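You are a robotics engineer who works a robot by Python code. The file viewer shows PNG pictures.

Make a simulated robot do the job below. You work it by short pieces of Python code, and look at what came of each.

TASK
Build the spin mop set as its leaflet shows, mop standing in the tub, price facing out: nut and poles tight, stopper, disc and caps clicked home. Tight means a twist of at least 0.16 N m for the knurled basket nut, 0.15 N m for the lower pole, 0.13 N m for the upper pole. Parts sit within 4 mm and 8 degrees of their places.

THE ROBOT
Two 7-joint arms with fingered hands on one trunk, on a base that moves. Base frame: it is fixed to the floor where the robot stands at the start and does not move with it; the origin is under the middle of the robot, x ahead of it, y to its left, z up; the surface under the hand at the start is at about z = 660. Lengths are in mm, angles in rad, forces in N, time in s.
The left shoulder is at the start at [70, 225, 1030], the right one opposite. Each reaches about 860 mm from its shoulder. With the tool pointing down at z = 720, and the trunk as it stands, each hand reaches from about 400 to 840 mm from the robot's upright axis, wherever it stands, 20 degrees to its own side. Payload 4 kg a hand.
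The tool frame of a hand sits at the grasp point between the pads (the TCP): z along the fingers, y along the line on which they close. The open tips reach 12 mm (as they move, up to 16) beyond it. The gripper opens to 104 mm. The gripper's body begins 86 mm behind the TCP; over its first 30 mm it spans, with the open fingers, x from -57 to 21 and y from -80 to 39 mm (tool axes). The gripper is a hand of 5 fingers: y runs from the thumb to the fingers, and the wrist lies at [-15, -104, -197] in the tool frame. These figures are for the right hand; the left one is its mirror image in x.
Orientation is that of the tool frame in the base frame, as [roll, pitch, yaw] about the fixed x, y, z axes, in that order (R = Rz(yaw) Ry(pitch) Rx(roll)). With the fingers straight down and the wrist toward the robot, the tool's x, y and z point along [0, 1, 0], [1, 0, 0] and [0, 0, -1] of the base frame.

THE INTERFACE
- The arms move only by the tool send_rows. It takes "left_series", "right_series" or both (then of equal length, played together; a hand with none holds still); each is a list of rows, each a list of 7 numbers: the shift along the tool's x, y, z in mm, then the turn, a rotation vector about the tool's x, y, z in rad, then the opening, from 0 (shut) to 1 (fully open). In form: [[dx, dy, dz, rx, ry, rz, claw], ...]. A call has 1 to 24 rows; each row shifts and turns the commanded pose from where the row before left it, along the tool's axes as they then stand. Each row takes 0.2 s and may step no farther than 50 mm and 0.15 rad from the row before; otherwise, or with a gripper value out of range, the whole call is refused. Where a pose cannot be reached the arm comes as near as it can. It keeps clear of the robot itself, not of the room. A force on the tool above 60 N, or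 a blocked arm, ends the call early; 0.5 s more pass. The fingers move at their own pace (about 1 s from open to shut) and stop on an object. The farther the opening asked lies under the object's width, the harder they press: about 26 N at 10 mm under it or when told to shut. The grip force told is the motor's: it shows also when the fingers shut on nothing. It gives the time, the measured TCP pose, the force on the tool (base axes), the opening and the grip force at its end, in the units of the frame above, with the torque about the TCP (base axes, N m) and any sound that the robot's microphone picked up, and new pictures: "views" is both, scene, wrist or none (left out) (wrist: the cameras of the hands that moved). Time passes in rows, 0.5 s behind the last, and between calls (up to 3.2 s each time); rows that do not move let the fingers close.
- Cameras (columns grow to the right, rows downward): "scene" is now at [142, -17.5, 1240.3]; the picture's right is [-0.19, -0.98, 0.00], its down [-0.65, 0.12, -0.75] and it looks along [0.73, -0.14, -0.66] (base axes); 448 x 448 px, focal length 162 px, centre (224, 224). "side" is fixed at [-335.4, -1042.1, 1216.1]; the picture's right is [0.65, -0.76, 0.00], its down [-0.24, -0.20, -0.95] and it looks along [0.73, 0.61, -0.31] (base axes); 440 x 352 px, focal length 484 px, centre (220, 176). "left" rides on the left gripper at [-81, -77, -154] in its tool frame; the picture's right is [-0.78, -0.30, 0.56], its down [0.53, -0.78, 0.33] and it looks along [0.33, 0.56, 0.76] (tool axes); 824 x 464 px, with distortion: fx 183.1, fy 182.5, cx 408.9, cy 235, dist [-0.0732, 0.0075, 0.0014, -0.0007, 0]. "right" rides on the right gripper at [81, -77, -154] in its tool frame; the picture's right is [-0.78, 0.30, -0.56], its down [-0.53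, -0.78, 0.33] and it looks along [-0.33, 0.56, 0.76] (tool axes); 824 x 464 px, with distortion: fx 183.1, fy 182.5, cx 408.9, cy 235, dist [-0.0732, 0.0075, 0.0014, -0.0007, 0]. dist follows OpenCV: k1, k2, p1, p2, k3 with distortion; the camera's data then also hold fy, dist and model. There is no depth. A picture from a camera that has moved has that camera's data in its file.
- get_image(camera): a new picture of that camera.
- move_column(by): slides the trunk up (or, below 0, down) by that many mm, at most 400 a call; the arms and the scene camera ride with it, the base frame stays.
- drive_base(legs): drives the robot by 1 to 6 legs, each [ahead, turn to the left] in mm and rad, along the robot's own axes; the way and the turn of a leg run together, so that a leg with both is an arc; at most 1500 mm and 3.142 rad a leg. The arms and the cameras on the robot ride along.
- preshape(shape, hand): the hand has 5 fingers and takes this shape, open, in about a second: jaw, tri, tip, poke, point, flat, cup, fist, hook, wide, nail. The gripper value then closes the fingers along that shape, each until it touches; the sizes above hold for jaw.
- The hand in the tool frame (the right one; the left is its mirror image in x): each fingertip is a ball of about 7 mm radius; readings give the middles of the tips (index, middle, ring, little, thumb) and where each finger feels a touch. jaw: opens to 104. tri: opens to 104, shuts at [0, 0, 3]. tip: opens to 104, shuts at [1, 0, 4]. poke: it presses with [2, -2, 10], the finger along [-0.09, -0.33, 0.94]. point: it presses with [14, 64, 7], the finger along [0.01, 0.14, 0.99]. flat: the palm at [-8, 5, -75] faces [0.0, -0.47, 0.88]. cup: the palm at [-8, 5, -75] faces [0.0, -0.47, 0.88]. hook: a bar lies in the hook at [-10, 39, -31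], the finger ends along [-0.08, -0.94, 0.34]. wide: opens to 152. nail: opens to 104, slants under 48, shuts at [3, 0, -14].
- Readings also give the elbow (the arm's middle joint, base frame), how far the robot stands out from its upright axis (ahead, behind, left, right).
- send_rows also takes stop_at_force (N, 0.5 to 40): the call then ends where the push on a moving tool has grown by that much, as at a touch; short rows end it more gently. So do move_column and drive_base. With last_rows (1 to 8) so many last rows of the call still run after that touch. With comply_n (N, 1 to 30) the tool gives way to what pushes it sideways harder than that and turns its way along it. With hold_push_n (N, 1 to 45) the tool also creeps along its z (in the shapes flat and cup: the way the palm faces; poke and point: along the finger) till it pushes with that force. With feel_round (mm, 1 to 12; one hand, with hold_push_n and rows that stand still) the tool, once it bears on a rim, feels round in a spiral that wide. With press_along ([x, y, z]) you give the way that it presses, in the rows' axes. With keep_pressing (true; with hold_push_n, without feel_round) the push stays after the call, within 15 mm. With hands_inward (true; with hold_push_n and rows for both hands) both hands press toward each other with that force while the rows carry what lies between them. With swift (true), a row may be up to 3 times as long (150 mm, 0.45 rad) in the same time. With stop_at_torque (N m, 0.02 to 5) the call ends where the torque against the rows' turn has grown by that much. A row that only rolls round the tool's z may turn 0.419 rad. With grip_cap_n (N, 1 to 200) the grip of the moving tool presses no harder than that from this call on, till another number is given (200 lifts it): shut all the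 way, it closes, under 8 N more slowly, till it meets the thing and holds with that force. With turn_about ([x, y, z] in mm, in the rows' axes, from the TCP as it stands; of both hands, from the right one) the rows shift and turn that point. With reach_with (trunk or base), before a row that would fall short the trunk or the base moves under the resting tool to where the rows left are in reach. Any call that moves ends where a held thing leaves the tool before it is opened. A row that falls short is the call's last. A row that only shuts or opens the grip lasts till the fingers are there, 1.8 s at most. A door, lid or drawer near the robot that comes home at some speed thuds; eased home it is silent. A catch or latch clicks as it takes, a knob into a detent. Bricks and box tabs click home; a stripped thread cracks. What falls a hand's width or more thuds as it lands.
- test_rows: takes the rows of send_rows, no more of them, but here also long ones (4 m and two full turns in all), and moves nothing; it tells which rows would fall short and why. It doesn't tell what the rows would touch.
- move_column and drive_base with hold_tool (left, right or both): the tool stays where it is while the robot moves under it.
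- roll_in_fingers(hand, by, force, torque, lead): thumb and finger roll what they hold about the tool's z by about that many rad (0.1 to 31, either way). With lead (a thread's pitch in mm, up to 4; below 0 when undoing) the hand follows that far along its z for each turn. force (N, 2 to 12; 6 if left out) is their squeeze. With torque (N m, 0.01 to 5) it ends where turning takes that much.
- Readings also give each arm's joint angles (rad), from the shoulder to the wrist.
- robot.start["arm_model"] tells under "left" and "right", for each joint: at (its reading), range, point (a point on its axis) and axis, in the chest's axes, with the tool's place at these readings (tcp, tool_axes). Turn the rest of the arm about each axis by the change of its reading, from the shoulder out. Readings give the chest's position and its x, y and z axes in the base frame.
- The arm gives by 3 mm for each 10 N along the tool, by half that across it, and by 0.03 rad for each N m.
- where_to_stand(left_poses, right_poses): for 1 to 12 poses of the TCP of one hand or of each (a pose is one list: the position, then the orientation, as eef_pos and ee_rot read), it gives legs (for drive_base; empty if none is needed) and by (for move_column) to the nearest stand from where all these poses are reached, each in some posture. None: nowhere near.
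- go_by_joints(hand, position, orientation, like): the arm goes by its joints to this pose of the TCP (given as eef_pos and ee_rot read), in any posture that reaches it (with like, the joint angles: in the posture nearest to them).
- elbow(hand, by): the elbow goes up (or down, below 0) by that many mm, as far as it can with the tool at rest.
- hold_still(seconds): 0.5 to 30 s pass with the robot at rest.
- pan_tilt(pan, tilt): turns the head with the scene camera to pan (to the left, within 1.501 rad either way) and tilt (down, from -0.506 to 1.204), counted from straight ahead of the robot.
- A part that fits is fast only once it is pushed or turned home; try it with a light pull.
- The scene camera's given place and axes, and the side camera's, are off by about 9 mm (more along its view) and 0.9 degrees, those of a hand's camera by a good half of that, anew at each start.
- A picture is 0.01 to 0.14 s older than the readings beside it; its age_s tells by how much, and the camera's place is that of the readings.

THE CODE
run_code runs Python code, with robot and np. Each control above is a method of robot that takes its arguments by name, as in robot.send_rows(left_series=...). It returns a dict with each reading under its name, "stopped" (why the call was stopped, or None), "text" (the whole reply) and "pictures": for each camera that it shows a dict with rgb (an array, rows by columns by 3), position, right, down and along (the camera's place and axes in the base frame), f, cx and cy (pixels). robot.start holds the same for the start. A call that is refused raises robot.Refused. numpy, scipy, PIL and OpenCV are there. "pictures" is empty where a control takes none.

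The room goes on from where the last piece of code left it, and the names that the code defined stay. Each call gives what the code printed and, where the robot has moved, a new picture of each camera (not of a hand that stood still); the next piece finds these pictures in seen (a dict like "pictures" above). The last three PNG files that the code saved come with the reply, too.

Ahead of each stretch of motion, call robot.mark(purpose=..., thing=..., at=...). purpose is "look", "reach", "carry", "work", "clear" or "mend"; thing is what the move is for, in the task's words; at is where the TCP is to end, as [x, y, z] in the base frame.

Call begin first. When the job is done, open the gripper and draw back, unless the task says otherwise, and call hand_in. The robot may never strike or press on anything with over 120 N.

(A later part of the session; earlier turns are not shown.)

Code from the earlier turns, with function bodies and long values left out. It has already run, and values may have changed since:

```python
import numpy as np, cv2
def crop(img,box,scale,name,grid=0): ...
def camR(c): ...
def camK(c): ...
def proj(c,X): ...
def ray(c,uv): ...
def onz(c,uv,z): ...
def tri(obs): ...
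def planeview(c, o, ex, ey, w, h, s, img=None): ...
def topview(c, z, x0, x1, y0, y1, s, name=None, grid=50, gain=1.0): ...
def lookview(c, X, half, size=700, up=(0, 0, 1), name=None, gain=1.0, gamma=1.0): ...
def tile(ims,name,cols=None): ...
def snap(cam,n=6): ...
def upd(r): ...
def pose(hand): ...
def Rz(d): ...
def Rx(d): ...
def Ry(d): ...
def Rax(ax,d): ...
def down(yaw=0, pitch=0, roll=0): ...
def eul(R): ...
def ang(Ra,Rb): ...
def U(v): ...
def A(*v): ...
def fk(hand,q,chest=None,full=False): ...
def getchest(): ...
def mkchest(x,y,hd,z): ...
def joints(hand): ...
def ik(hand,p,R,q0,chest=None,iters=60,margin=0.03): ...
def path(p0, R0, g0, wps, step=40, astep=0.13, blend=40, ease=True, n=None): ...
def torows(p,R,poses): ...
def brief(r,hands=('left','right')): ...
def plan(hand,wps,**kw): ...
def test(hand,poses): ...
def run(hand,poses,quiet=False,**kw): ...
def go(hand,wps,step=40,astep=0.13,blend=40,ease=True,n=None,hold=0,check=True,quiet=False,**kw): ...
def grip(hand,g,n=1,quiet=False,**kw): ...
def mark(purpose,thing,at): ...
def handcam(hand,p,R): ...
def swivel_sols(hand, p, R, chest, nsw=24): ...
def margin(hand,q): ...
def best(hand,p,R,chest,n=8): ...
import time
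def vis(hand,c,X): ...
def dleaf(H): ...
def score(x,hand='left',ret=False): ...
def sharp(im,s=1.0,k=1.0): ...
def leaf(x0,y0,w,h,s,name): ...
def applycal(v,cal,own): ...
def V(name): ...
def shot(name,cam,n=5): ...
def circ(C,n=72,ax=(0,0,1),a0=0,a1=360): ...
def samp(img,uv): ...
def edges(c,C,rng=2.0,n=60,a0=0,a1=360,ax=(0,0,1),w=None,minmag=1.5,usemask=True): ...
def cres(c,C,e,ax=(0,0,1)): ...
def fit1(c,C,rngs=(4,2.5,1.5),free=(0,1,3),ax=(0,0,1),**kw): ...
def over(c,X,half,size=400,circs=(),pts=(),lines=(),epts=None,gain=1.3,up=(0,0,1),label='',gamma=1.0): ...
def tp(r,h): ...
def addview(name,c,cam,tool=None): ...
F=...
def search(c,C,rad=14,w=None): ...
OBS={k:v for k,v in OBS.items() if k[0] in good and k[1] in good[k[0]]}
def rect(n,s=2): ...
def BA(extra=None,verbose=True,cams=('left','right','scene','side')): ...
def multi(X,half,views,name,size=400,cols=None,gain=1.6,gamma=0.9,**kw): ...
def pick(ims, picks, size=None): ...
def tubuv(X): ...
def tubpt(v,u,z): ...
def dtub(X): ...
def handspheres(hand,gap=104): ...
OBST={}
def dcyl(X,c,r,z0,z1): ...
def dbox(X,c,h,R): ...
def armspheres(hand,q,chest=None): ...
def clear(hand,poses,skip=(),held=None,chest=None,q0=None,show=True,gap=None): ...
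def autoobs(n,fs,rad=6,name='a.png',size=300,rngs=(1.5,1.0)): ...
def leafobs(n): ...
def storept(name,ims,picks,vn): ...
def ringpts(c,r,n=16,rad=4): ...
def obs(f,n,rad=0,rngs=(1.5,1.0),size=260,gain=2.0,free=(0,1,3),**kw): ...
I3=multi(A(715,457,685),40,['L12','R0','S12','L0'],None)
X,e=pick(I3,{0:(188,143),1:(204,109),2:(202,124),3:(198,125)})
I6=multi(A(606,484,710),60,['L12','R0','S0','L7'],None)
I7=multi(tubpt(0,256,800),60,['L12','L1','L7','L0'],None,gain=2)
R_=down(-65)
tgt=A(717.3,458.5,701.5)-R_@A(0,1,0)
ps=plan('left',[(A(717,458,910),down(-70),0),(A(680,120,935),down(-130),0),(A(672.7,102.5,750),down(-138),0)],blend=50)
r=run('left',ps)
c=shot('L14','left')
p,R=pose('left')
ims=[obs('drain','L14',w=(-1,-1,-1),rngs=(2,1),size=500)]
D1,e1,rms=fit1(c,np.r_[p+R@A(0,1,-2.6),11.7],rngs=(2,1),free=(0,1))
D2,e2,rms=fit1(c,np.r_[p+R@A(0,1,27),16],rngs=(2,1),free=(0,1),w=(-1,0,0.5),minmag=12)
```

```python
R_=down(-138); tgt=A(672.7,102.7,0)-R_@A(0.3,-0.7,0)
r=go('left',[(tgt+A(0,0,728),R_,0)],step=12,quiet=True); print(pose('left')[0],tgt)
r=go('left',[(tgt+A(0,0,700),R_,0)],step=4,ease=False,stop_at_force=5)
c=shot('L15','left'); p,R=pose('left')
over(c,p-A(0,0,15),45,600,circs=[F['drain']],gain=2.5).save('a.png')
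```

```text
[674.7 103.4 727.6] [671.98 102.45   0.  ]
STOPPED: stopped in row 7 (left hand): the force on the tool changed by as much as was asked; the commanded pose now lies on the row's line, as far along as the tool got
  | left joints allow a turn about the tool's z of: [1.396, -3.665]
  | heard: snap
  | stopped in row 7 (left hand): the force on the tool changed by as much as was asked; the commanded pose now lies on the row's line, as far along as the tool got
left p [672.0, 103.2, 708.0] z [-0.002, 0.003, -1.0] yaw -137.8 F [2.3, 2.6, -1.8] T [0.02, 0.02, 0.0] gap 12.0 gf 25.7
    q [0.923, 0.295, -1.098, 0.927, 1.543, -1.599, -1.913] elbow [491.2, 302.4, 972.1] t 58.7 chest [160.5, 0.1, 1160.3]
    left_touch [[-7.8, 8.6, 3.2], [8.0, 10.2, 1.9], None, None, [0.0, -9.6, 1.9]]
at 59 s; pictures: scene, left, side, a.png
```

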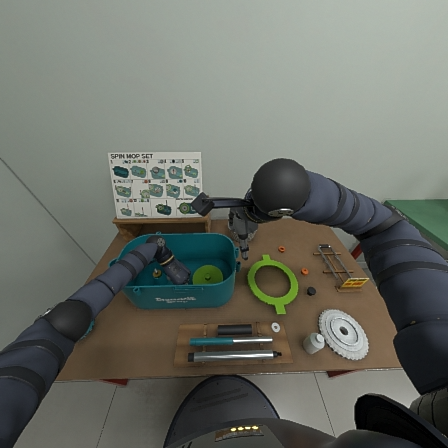

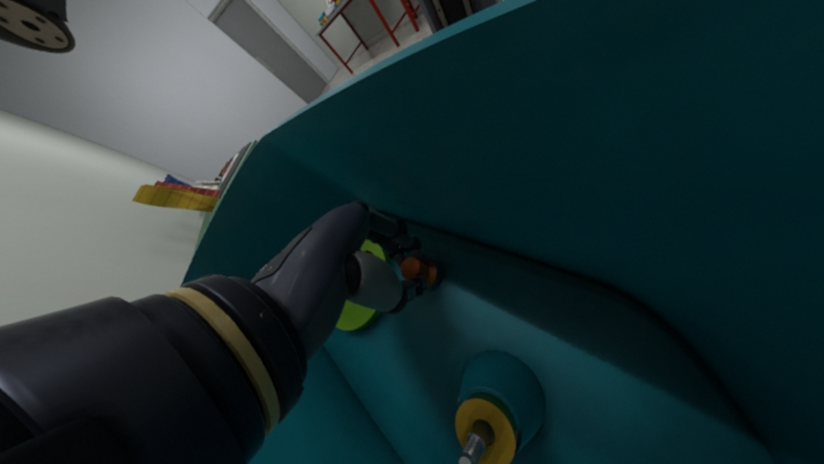

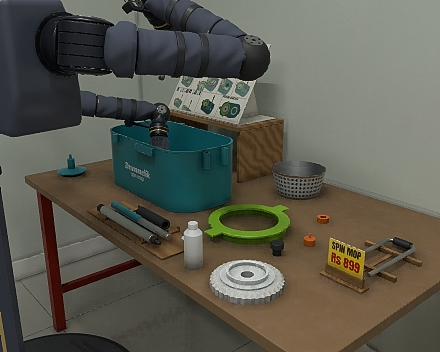

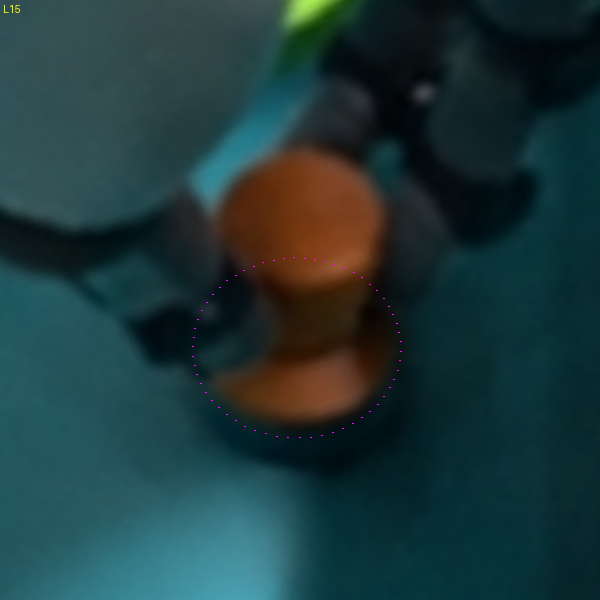

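```python
mark('work','stopper',[672,103,706])
p,R=pose('left')
r=go('left',[(p-A(0,0,6),R,0)],step=2,ease=False,stop_at_force=12)
p,R=pose('left')
r=go('left',[(p+A(0,0,5),R,0)],step=1.7,ease=False,stop_at_force=4)
```

```text
| left joints allow a turn about the tool's z of: [1.396, -3.665]
left p [672.3, 102.7, 707.1] z [0.002, 0.0, -1.0] yaw -137.9 F [-1.2, 3.7, 10.6] T [0.05, -0.04, 0.06] gap 12.2 gf 25.7
    q [0.923, 0.291, -1.096, 0.915, 1.543, -1.597, -1.922] elbow [492.2, 301.2, 975.1] t 59.6 chest [160.0, -0.2, 1161.0]
    left_touch [[-8.0, 7.7, 1.7], [8.1, 9.7, 2.5], None, None, [-0.2, -9.6, 1.8]]
  | left joints allow a turn about the tool's z of: [1.396, -3.665]
left p [672.2, 102.7, 707.6] z [0.002, 0.003, -1.0] yaw -137.9 F [0.1, 3.4, 1.9] T [0.04, -0.05, 0.05] gap 12.1 gf 25.9
    q [0.922, 0.297, -1.096, 0.929, 1.541, -1.599, -1.911] elbow [492.1, 304.5, 972.2] t 60.5 chest [160.1, 0.2, 1160.0]
    left_touch [[-8.2, 6.8, 1.5], [8.1, 9.1, 2.8], None, None, [-0.4, -9.8, 2.1]]
at 61 s; pictures: scene, side
```

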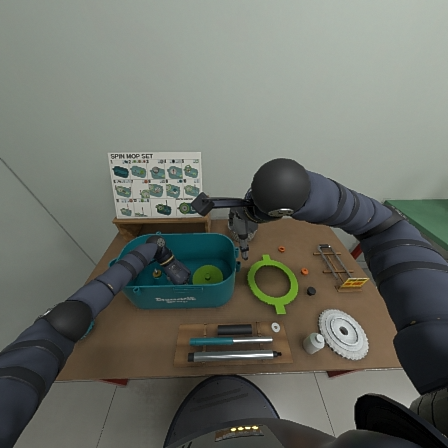

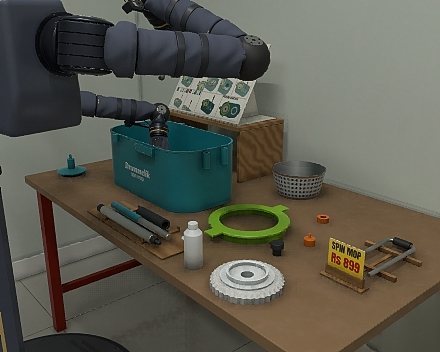

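```python
p,R=pose('left')
r=go('left',[(p+A(0,0,3.2),R,0)],step=1.6,ease=False,hold=2)
```

```text
| left joints allow a turn about the tool's z of: [1.396, -3.665]
left p [673.1, 103.5, 707.3] z [-0.001, 0.003, -1.0] yaw -137.9 F [0.4, 1.6, -5.4] T [0.0, -0.02, 0.03] gap 11.9 gf 25.8
    q [0.922, 0.297, -1.094, 0.929, 1.541, -1.6, -1.911] elbow [492.5, 301.8, 975.8] t 61.4 chest [160.4, 0.3, 1160.0]
    left_mean force [0.41, 2.11, -5.35]
    left_touch [[-7.6, 8.4, 1.9], [7.8, 10.1, 2.7], None, None, [-0.4, -10.7, 2.6]]
at 61 s; pictures: scene, side
```

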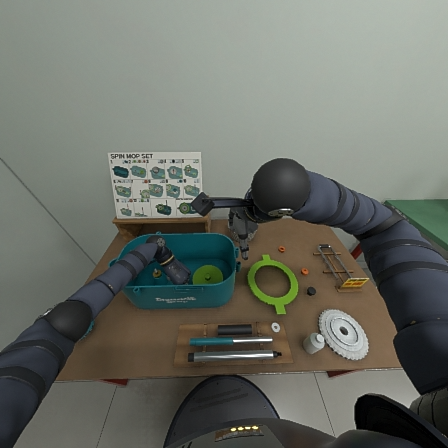

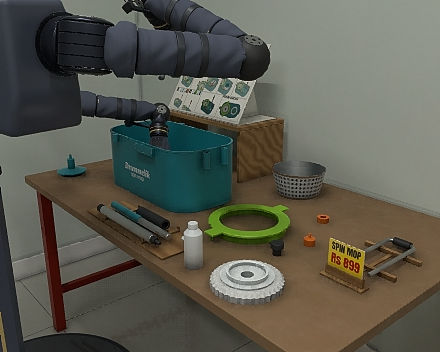

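```python
mark('clear','stopper',[655,370,980])
p,R=pose('left')
r=run('left',[(p-A(0,0,2.5),R,0.0),(p-A(0,0,2.5),R,0.36)],quiet=True); r=grip('left',0.36,quiet=True)
ps=plan('left',[(A(678,106,920),down(-132),0.36),(A(655,370,980),down(-55),0.5)],blend=50)
OBST.pop('stopper'); OBST['stopperT']=lambda X: dcyl(X,(672.7,102.7),16,660,712)
clear('left',ps); print(test('left',ps))
r=run('left',ps)
shot('L16','left'); shot('R16','right'); shot('S16','scene')
keys=[('right',A(890,-235,720),down(0)),('right',A(690,165,790),down(30)),('right',A(752,201,760),down(40)),('right',A(752,201,760),down(70)),('right',A(752,201,760),down(0)),('right',A(468,-245,680),down(0)),('right',A(563,-448,690),down(-20)),('right',A(408,-482,700),down(-30)),('right',A(395,-338,760),down(0)),('right',A(775,344,870),down(40,20)),('right',A(560,-650,740),down(-10)),('right',A(790,-690,690),down(-10)),('right',A(690,-135,980),down(0)),('left',A(714,-16,760),down(-90))]
for hd in (0,10,15,20,25):
    ch=mkchest(161,0,hd,1160)
    print(hd,[float(round(best(h_,p,R,ch,6)[1],2)) for h_,p,R in keys])
I=multi(A(965,-245,700),110,['L16','R16','L1','D0'],'a.png',size=600,cols=2)
```

```text
n 17 ikerr 0.0 margin 0.21 qend [ 0.8   1.29 -0.58  1.72  1.79 -1.31 -0.65] | hand-stopperT 7@0#32, hand-tub 16@0#3, hand-plate 38@0#16, hand-table 56@0#16, arm-tub 59@0#8
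every row is in reach
left fingertips at the last pose, as now bent (base frame): [[662.0, 343.0, 978.0], [677.0, 354.0, 977.0], [671.0, 389.0, 1037.0], [680.0, 396.0, 1043.0], [639.0, 391.0, 978.0]]
  | left joints allow a turn about the tool's z of: [2.443, -3.316]
left p [655.1, 369.9, 980.4] z [0.001, -0.004, -1.0] yaw -54.8 F [-0.4, -0.5, -0.2] T [-0.02, -0.02, -0.02] gap 51.1 gf 0.0
    q [0.787, 1.288, -0.567, 1.73, 1.791, -1.309, -0.639] elbow [317.6, 537.6, 1100.0] t 67.4 chest [159.7, -0.0, 1160.1]
0 [0.44, 0.38, 0.13, 0.12, -1.0, 0.27, 0.63, 0.34, 0.04, -1.0, 0.8, -1.0, 0.45, 0.72]
10 [0.71, 0.61, 0.43, 0.45, 0.27, 0.23, 0.49, 0.19, 0.04, 0.16, 0.83, -1.0, 0.3, 0.43]
15 [0.81, 0.72, 0.58, 0.6, 0.4, 0.22, 0.43, 0.27, 0.04, 0.31, 0.77, -1.0, 0.23, 0.27]
20 [0.9, 0.75, 0.72, 0.69, 0.52, 0.21, 0.42, 0.36, 0.03, 0.45, 0.62, -1.0, 0.17, 0.07]
25 [0.97, 0.71, 0.85, 0.71, 0.53, 0.21, 0.34, 0.23, 0.04, 0.58, 0.61, -1.0, 0.11, -1.0]
at 67 s; pictures: scene, left, side, a.png
```

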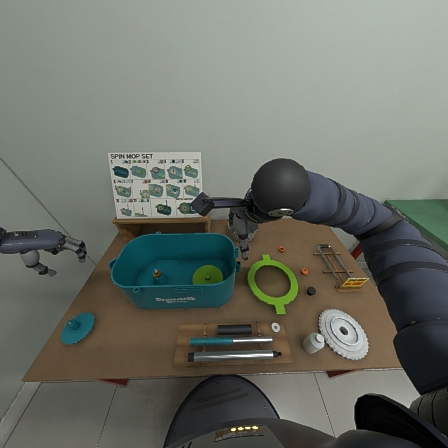

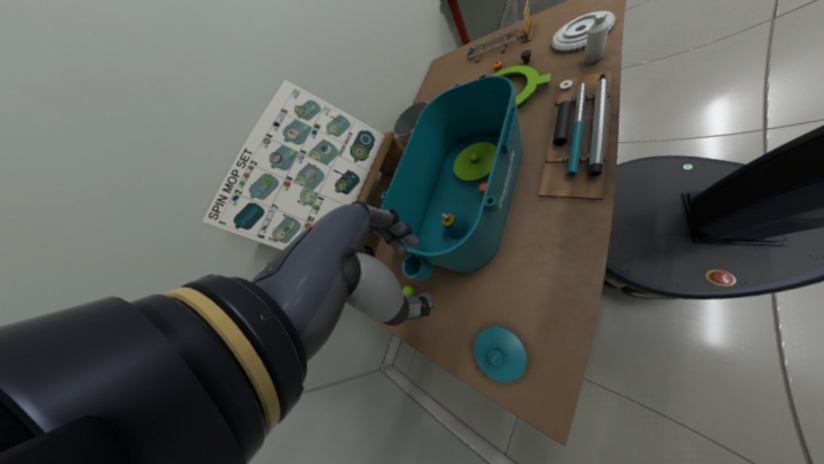

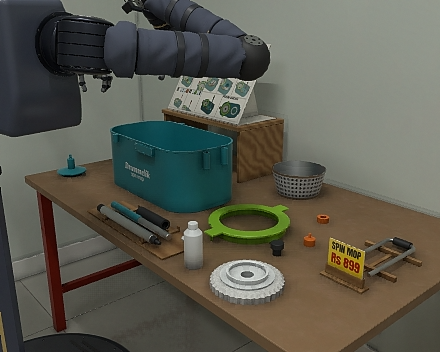

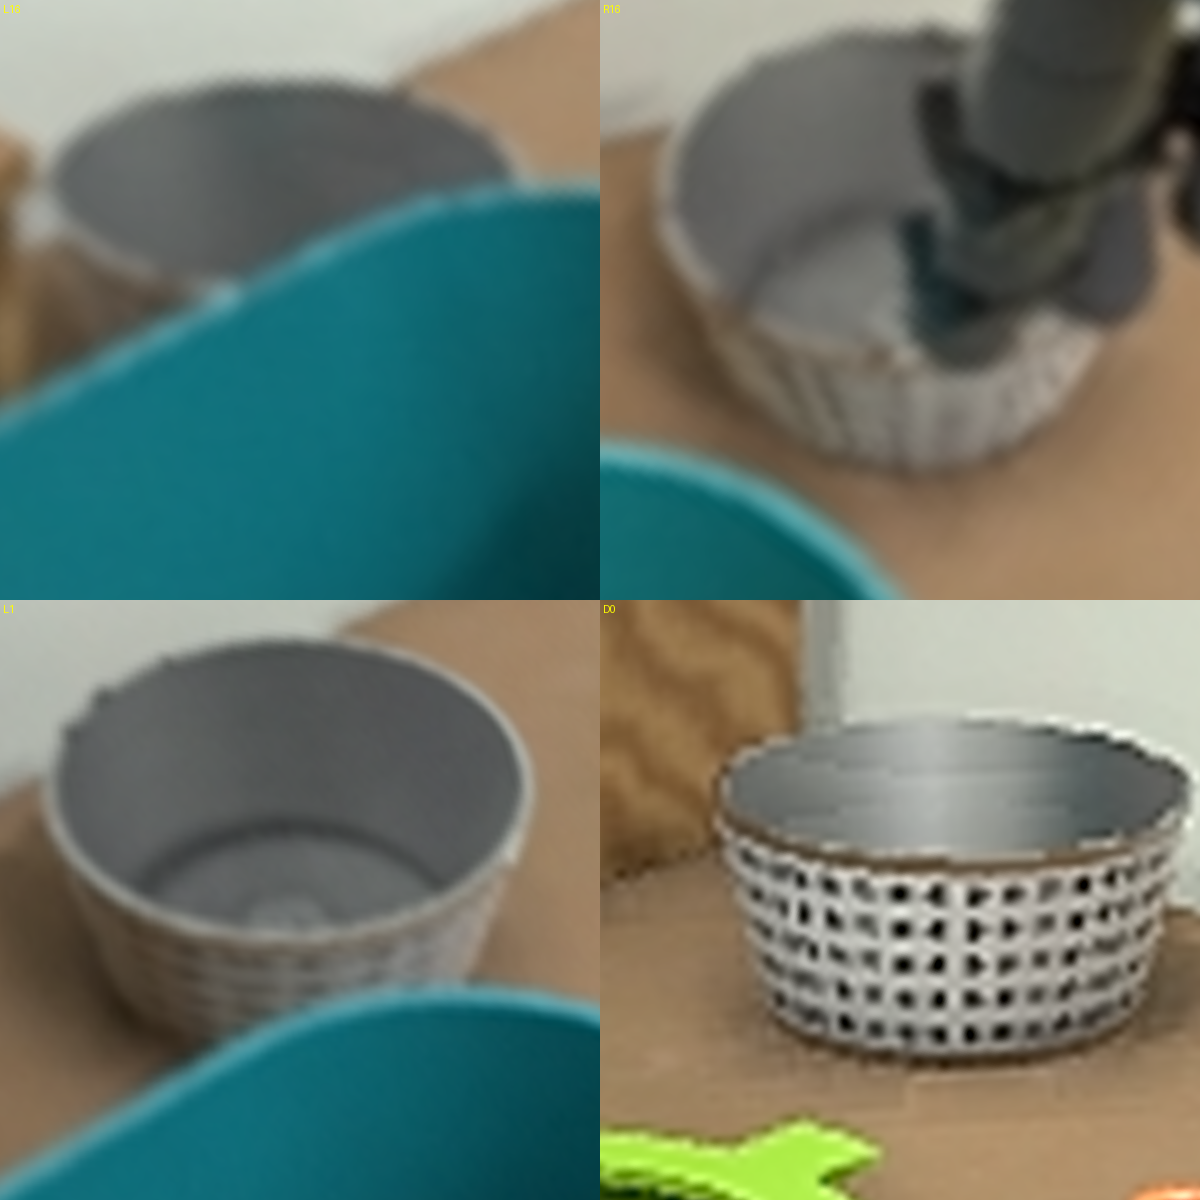

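```python
mark('reach','basket',[601,7,1068])
r=upd(robot.drive_base(legs=[[0,0.262]])); brief(r); print(r['robot x, y, heading'],r['chest axes'])
shot('R17','right'); shot('S17','scene'); shot('L17','left'); shot('D17','side')
F['brim']=A(972,-252,735,84)
ims=[obs('brim',n,rad=8,rngs=(2,1),size=400,gain=1.3) for n in ('L1','D17','R17','S17')]
ims+=[obs('plateT',n,rngs=(2,1),size=400,gain=1.5,w=(0,-1,1),minmag=10) for n in ('R17','S17','L16','L9')]
tile(ims,'a.png',4)
```

```text
left p [541.5, 486.2, 980.3] z [0.0, -0.004, -1.0] yaw -39.9 F [0.1, 0.0, 0.0] T [-0.02, -0.01, 0.02] gap 51.5 gf 0.2
    q [0.785, 1.29, -0.567, 1.73, 1.791, -1.309, -0.642] elbow [170.8, 558.9, 1098.8] t 69.1 chest [161.1, 1.2, 1159.6]
right p [601.2, 9.4, 1067.8] z [0.0, 0.001, -1.0] yaw 15.0 F [0.6, 0.7, -0.4] T [0.02, -0.02, 0.01] gap 103.8 gf 0.1
    q [1.424, 0.604, -1.0, 2.316, 1.108, -2.011, 1.419] elbow [599.7, -298.1, 1128.6] t 69.1 chest [161.1, 1.2, 1159.6]
[157.8, 1.5, 0.262] [[0.9659, 0.2589, 0.0], [-0.2589, 0.9659, -0.0006], [-0.0001, 0.0006, 1.0]]
brim L1 [ 986.9  -260.99  735.     87.33] 0.23 49
brim D17 [ 991.03 -251.32  735.     94.21] 0.32 37
brim R17 [ 966. -244.  735.   84.] 9.00 0
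brim S17 [ 989.94 -256.81  735.     88.16] 0.31 45
plateT R17 [710.68 -15.39 683.    70.02] 0.12 60
plateT S17 [711.99 -16.74 683.    69.99] 0.07 37
plateT L16 [711.99 -13.65 683.    70.58] 0.18 46
plateT L9 [714.41 -15.96 683.    70.13] 0.09 60
at 69 s; pictures: scene, right, left, side, a.png
```

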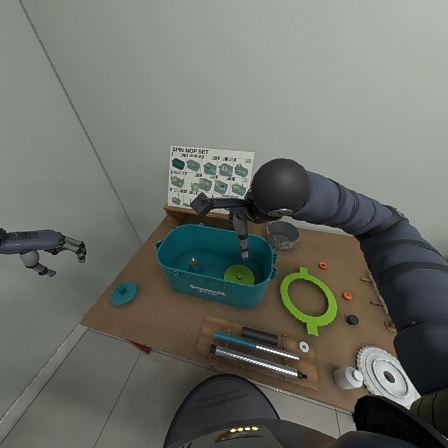

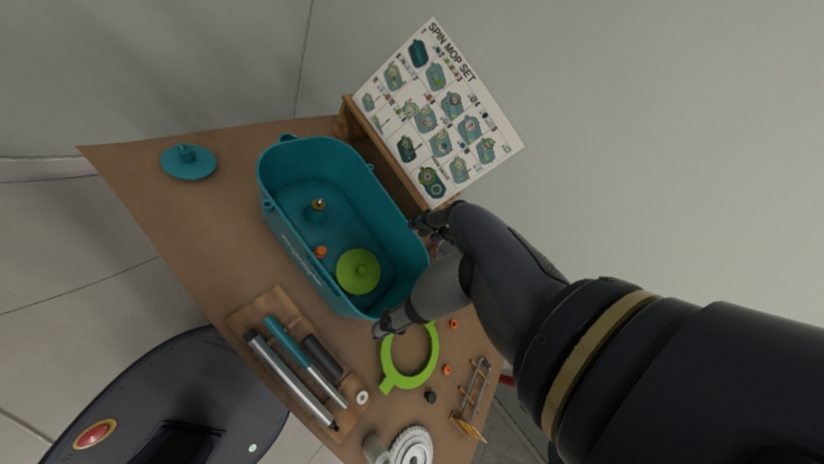

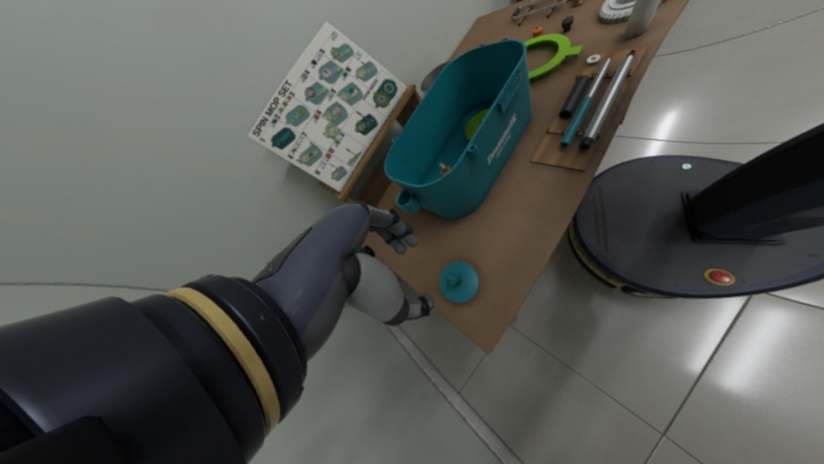

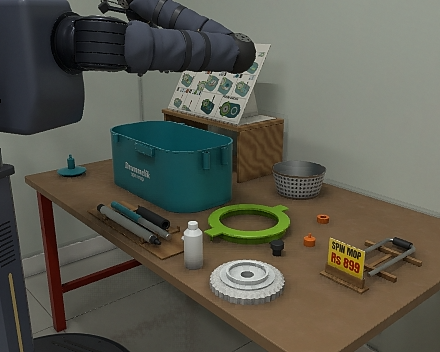

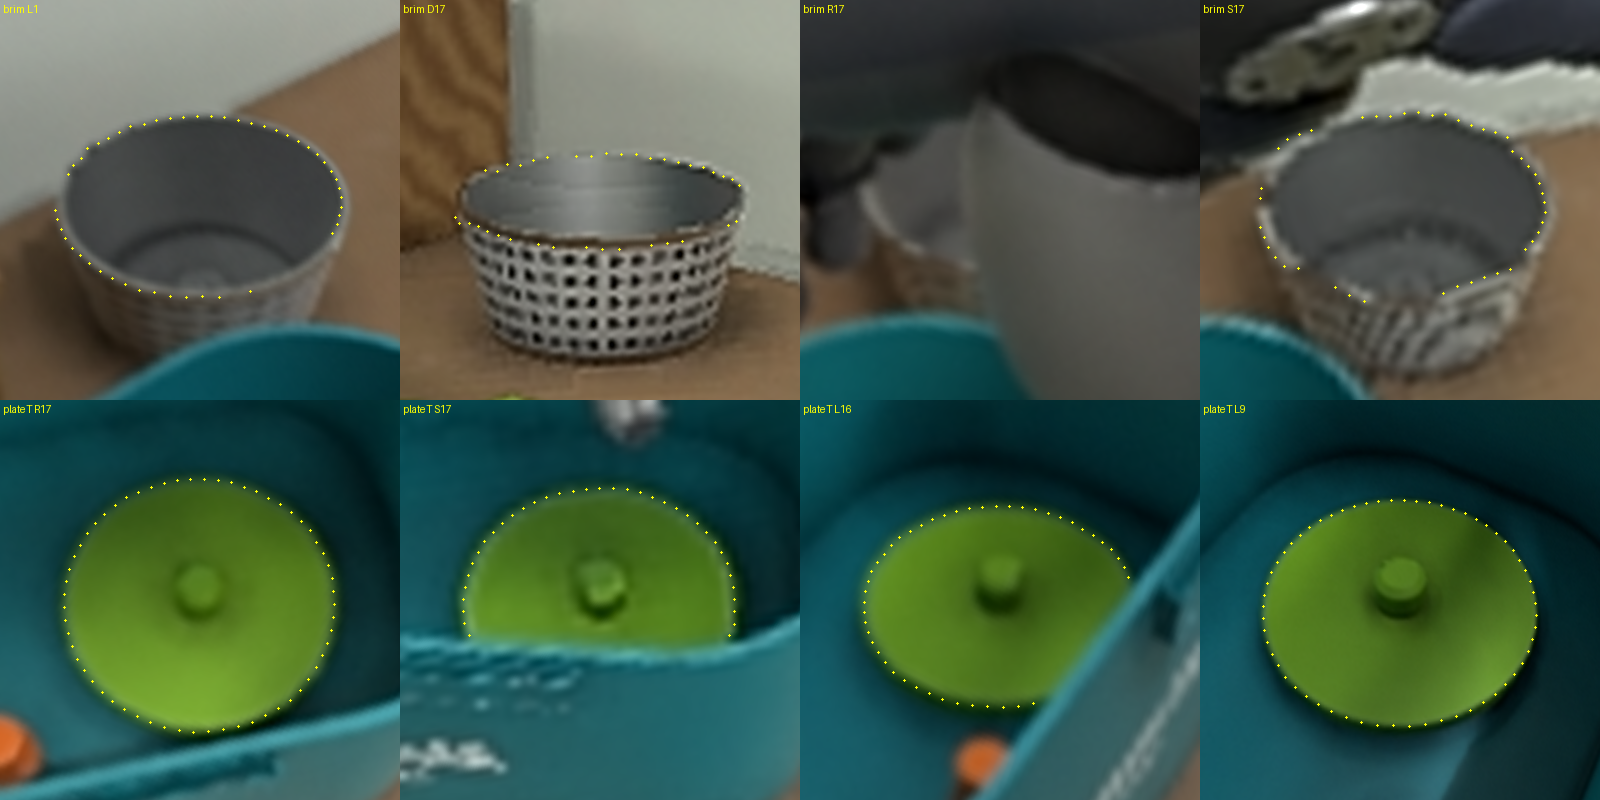

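```python
for n in ('L1','D17','S17'): OBS.pop(('brim',n),None)
F['brim']=A(985,-255,740,87)
OBST['ring']=lambda X: dcyl(X,(647,-306),113,660,686)
ps=plan('right',[(A(800,-230,960),down(0,10),0.6),(A(893,-243,800),down(-8,12),0.45)],blend=100)
q=clear('right',ps); print(test('right',ps))
clear('right',path(A(893,-243,800),down(-8,12),0.45,[(A(902,-243,720),None,0.4)]),q0=q)
mark('reach','basket',[902,-243,722])
r=run('right',ps)
c=shot('R18','right'); shot('S18','scene')
over(c,A(985,-255,700),110,900,gain=1.4,circs=[F['brim']]).save('a.png')
```

```text
n 14 ikerr 0.0 margin 0.04 qend [ 0.85  0.99 -1.11  1.47  0.42 -0.89  1.19] | 
every row is in reach
right fingertips at the last pose, as now bent (base frame): [[951.0, -246.0, 810.0], [950.0, -263.0, 809.0], [946.0, -279.0, 813.0], [938.0, -293.0, 831.0], [836.0, -236.0, 787.0]]
n 4 ikerr 0.0 margin 0.89 qend [ 0.78  0.86 -1.13  1.24  0.29 -0.73  1.26] | hand-tub -4@3#57, hand-table 43@3#32
  | right joints allow a turn about the tool's z of: [2.094, -0.524]
right p [893.5, -240.5, 800.6] z [0.205, -0.027, -0.978] yaw -7.6 F [0.1, 0.2, 0.8] T [-0.03, -0.02, 0.01] gap 46.9 gf 0.1
    q [1.018, 1.019, -1.358, 1.471, 0.449, -0.85, 1.302] elbow [515.6, -420.0, 1062.3] t 72.4 chest [161.2, 0.2, 1161.0]
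at 72 s; pictures: scene, right, side, a.png
```

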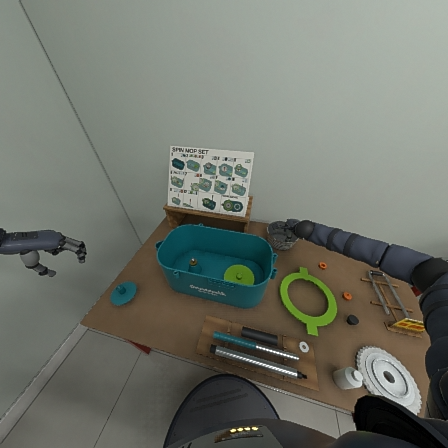

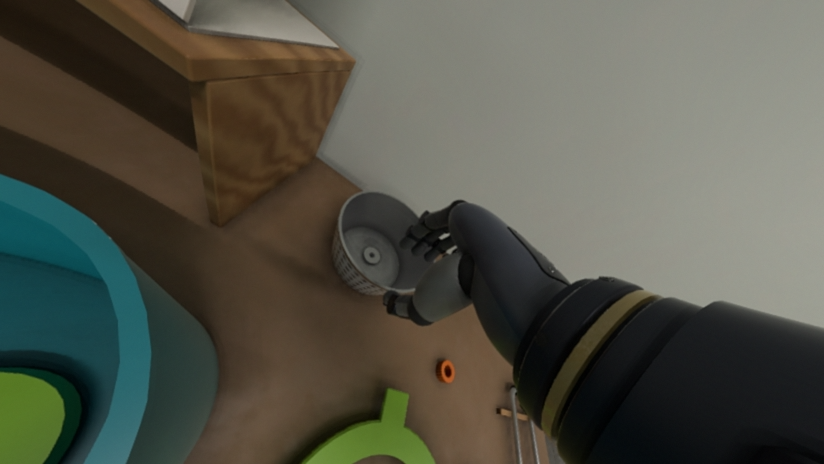

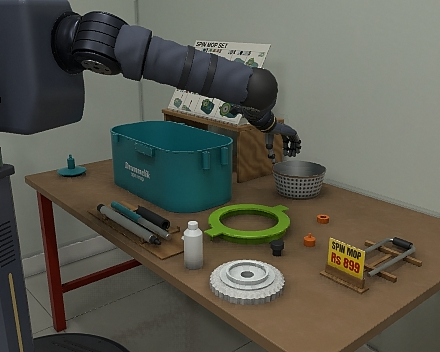

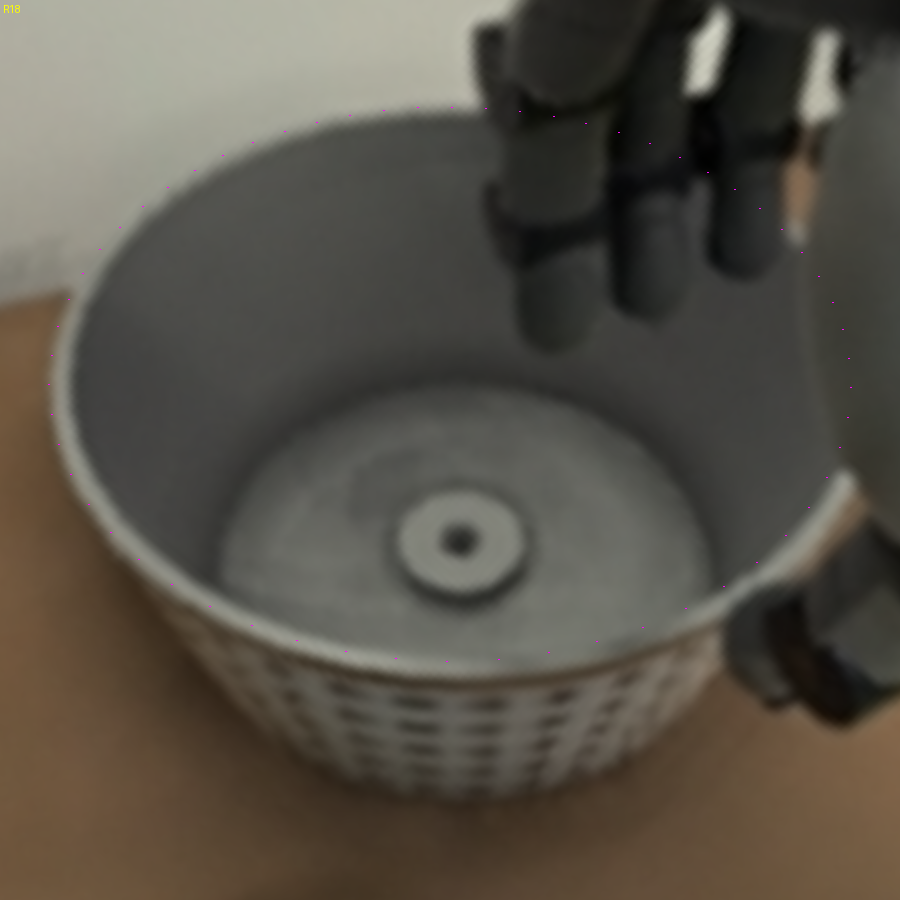

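```python
F['brimi']=A(985,-255,738,83.5); F['hub']=A(984,-256,668,17)
ims=[obs('brimi','R18',w=(1,1,1),rngs=(3,1.2),size=300,gain=1.3,minmag=15),obs('brimi','L1',w=(1,1,1),rngs=(2,1.0),size=300,gain=1.3,minmag=15),obs('brimi','S17',w=(1,1,1),rngs=(1.5,1.0),size=300,gain=1.3,minmag=15)]
ims+=[obs('hub','R18',rad=4,w=(-1,-1,-1),size=300,gain=1.3)]
ims+=[obs('collar','R18',rngs=(1.5,0.8),size=300,gain=1.2),obs('ringo','R18',rngs=(3,1.2),size=300,gain=1.2,w=(0,-1,1),minmag=15),obs('plateT','R18',rngs=(4,1.5),size=300,w=(0,-1,1),minmag=12)]
ims+=[obs(f,'R17',size=300,gain=1.2) for f in ('disc','washer','ringi','ringo')]+[obs(f,'S17',size=300,gain=1.2) for f in ('disc','washer','ringi','ringo')]
tile(ims,'a.png',5)
for n in ('R17','S17','L9','L12','L7'): leafobs(n)
```

```text
brimi R18 [ 985.04 -258.67  738.     86.65] 0.15 34
brimi L1 [ 985.31 -262.31  738.     83.97] 0.22 57
brimi S17 [ 985.73 -260.27  738.     83.6 ] 0.21 49
hub R18 [ 981.27 -256.14  668.     16.03] 0.11 60
collar R18 [ 818.94 -438.56  671.3    16.64] 0.08 60
ringo R18 [ 646.78 -306.86  683.52  112.35] 9.00 5
plateT R18 [715.   -16.   683.    70.25] 9.00 0
disc R17 [605.94 485.97 674.21  51.85] 0.16 57
washer R17 [ 466.47 -243.32  674.21   15.26] 0.08 60
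ringi R17 [ 645.   -304.42  685.04   80.69] 0.10 37
ringo R17 [ 644.75 -305.62  683.52  111.26] 0.12 31
disc S17 [606.96 485.73 674.21  51.34] 0.20 59
washer S17 [ 467.1  -244.8   674.21   15.04] 0.12 60
ringi S17 [ 645.73 -306.12  685.04   81.08] 0.14 59
ringo S17 [ 645.74 -306.89  683.52  111.82] 0.18 55
leaflet pts 12
leaflet pts 11
leaflet pts 9
leaflet pts 12
leaflet pts 9
at 72 s; pictures: a.png
```

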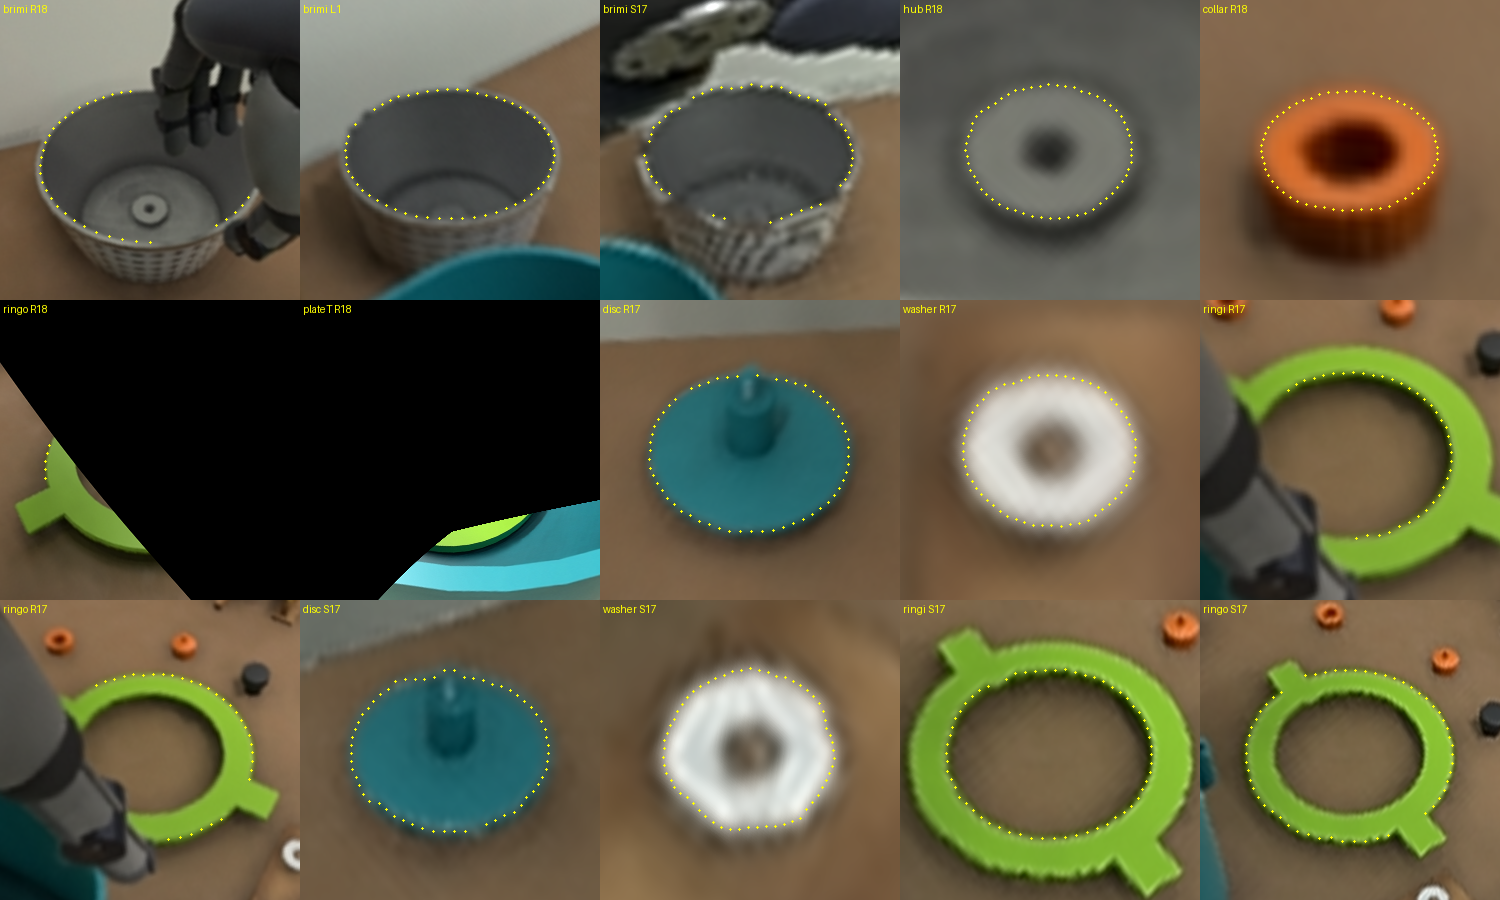

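```python
OBS.pop(('brimi','R18')); OBS.pop(('hub','R18')); OBS.pop(('ringo','R18'),None)
t=time.time(); BA(); print(time.time()-t)
c=V('R18')
for z in (664,668,672): print(fit1(c,A(982,-257,z,16),w=(-1,-1,-1),rngs=(2,1))[0])
ims=[over(V(n),A(985,-260,700),110,600,gain=1.4,circs=[A(984,-259,741,85),A(984,-259,741,88),A(984,-259,660,66),A(984,-259,668,16)]) for n in ('R18','D17')]
tile(ims,'a.png')
```

```text
left [-3.88 -0.95 -0.65 -5.04 -3.95 -3.19 -0.13  0.08] sd [0.7  0.66 0.88 0.96 0.81 0.9 ]
right [ 3.4  -0.44  1.21 -6.53  7.58 -3.49 -0.01  0.09] sd [0.94 0.82 0.95 1.15 1.03 1.03]
scene [-3.78 -4.09  5.52  1.35  0.32 -1.55  0.16  0.02] sd [1.25 1.29 0.95 1.31 1.36 1.07]
side [-1.4   6.08  0.62  2.37 -3.32  1.    0.03 -0.03] sd [2.48 2.2  2.23 1.8  2.02 1.5 ]
brimi [ 981.66 -258.04  743.12   83.2 ] sd [1.42 1.43 1.89] {'L1': 0.22, 'S17': 0.22}
bush [533.76 388.12 670.39  16.91] sd [0.46 0.51 1.4 ] {'L0': 0.28, 'R1': 0.13, 'L3': 0.19, 'L7': 0.16}
collar [ 820.34 -440.56  671.66   16.63] sd [0.82 0.93 1.4 ] {'L0': 0.21, 'L1': 0.2, 'D0': 0.15, 'R18': 0.1}
cone [751.45 200.77 716.79  19.74] sd [0.52 0.45 1.46] {'L1': 0.14, 'R1': 0.3, 'L5': 0.15, 'L9': 0.23}
disc [608.59 485.47 673.73  51.9 ] sd [0.49 0.56 1.35] {'S1': 0.2, 'L0': 0.15, 'L1': 0.11, 'R0': 0.24, 'R1': 0.23, 'L12': 0.13, 'R17': 0.16, 'S17': 0.23}
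drain [672.35 102.19 678.33  16.02] sd [0.42 0.39 1.45] {'L1': 0.25, 'R1': 0.13, 'L5': 0.13, 'L6': 0.17, 'L14': 0.22}
mophole [ 408.73 -483.05  681.94   13.4 ] sd [0.84 1.22 1.65] {'S0': 0.14, 'S1': 0.13, 'R0': 0.09, 'R1': 0.09}
plate [514.09 243.1  670.28  70.24] sd [0.4  0.4  1.35] {'S0': 0.11, 'S1': 0.15, 'L0': 0.13, 'L1': 0.11, 'R0': 0.11, 'R1': 0.08, 'D0': 0.15, 'L3': 0.12}
plateT [714.73 -17.41 679.82  70.7 ] sd [0.57 0.55 1.52] {'R7': 0.13, 'R17': 0.13, 'S17': 0.09, 'L16': 0.23, 'L9': 0.1}
ringi [ 647.64 -306.79  685.17   81.15] sd [0.64 0.71 1.36] {'S0': 0.2, 'S1': 0.14, 'L0': 0.13, 'L1': 0.22, 'R0': 0.15, 'R1': 0.16, 'D0': 0.17, 'L3': 0.34, 'R17': 0.12, 'S17': 0.15}
ringo [ 647.38 -307.29  683.57  112.26] sd [0.66 0.71 1.36] {'S0': 0.19, 'S1': 0.2, 'L0': 0.37, 'L1': 0.22, 'R0': 0.14, 'R1': 0.26, 'D0': 0.27, 'L3': 0.48, 'R17': 0.18, 'S17': 0.21}
seat [715.02 -16.83 669.31  48.12] sd [0.57 0.51 1.57] {'L1': 0.23, 'R1': 0.24, 'S1': 0.23}
stop [717.4  458.36 703.88  11.7 ] sd [0.56 0.55 1.35] {'L12': 0.12, 'R0': 0.22}
washer [ 468.47 -245.11  674.29   15.31] sd [0.61 0.65 1.37] {'S0': 0.1, 'S1': 0.12, 'R0': 0.1, 'R1': 0.09, 'L3': 0.25, 'L5': 0.13, 'R17': 0.08, 'S17': 0.15}
chi2 511.5174952853408 2313 pt rms 0.13291345877094873
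43.50699520111084
[ 985.89 -259.25  664.     16.33]
[ 983.16 -257.64  668.     16.08]
[ 980.42 -256.02  672.     15.86]
at 72 s; pictures: a.png
```

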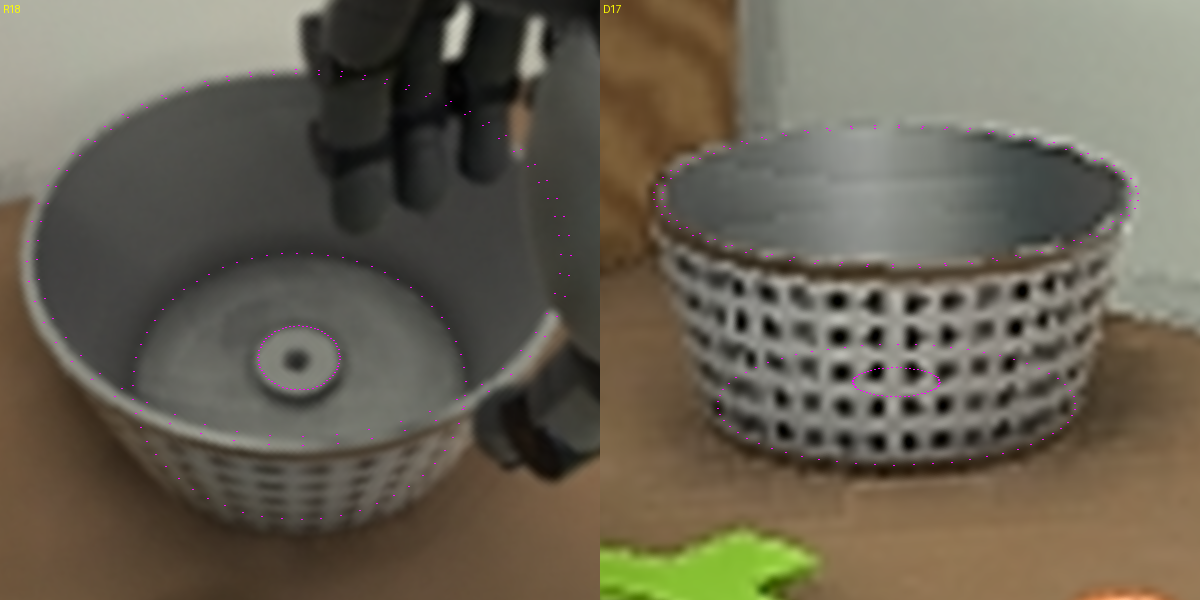

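```python
BC=A(982.5,-257.5,0); yaw=15; R_=down(yaw,13); hd=Rz(yaw)@A(1,0,0)
g=BC-hd*81+A(0,0,718)
ps=plan('right',[(g-R_[:,2]*45,R_,0.42),(g,R_,0.42)],step=25,blend=15)
OBST['basket']=lambda X: np.hypot(np.linalg.norm(X[:,:2]-BC[:2],axis=1)-(69+18*np.clip((X[:,2]-660)/81,0,1)),np.maximum(X[:,2]-741,0))-1.5
clear('right',ps)
r=run('right',ps)
r=grip('right',0.0); print(r['right_fingertips'])
p,R=pose('right'); pg,Rg=p,R
mark('carry','basket',[712,132,786])
r=go('right',[(p+A(0,0,45),R,0)],step=15,hold=2); print(r['right_fingertips'])
c=shot('R19','right'); shot('D19','side'); shot('S19','scene'); p,R=pose('right')
ims=[over(V(n),A(985,-260,740),120,600,gain=1.4,circs=[A(982.5,-257.5,786,86.5),A(982.5,-257.5,714,16)]) for n in ('R19','D19')]
tile(ims,'a.png')
```

```text
n 6 ikerr 0.1 margin 0.74 qend [ 1.03  0.98 -1.63  1.09  0.85 -0.15  0.76] | hand-basket 5@5#24, hand-table 41@5#32
  | right joints allow a turn about the tool's z of: [2.094, 0.0]
right p [903.3, -281.2, 717.5] z [0.22, 0.052, -0.974] yaw 14.7 F [-0.1, 0.0, 0.0] T [0.03, 0.0, -0.01] gap 44.0 gf 0.1
    q [1.012, 0.986, -1.593, 1.089, 0.843, -0.164, 0.747] elbow [519.0, -411.8, 1054.3] t 74.0 chest [161.2, 0.0, 1161.0]
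  | right joints allow a turn about the tool's z of: [2.094, 0.0]
right p [903.4, -281.7, 717.7] z [0.22, 0.052, -0.974] yaw 14.6 F [0.3, 0.4, -0.4] T [-0.03, -0.03, -0.01] gap 0.0 gf 26.4
    q [1.011, 0.986, -1.59, 1.089, 0.84, -0.166, 0.749] elbow [519.0, -411.8, 1054.3] t 76.3 chest [161.3, 0.0, 1161.0]
    right_mean force [0.15, 0.27, 0.2]
    right_touch [[4.9, -3.5, 2.8], [-10.6, -1.5, 3.0], None, None, [-0.1, -4.7, 2.8]]
[[6.4, 2.0, 3.6], [-11.6, 2.6, 3.6], [-26.8, 11.3, -0.6], [-42.5, 22.0, -12.1], [0.3, -9.7, 3.0]]
  | right joints allow a turn about the tool's z of: [2.269, 0.0]
right p [903.2, -281.1, 761.8] z [0.216, 0.052, -0.975] yaw 14.6 F [-0.4, -0.4, -1.7] T [-0.01, 0.09, 0.03] gap 0.0 gf 26.1
    q [1.107, 1.065, -1.616, 1.218, 0.909, -0.253, 0.698] elbow [511.3, -427.1, 1082.3] t 77.8 chest [161.4, -0.1, 1161.0]
    right_mean force [-0.15, 0.19, -1.65]
    right_touch [[5.8, -1.5, 2.1], [-10.7, -2.1, 2.5], [-30.5, 2.6, -2.7], [-44.4, 10.7, -13.0], [-0.1, -3.8, 2.8]]
[[6.0, 2.0, 4.1], [-10.6, 1.5, 3.9], [-27.3, 8.2, -0.4], [-42.0, 15.5, -11.8], [0.0, -8.3, 1.8]]
at 78 s; pictures: scene, right, side, a.png
```

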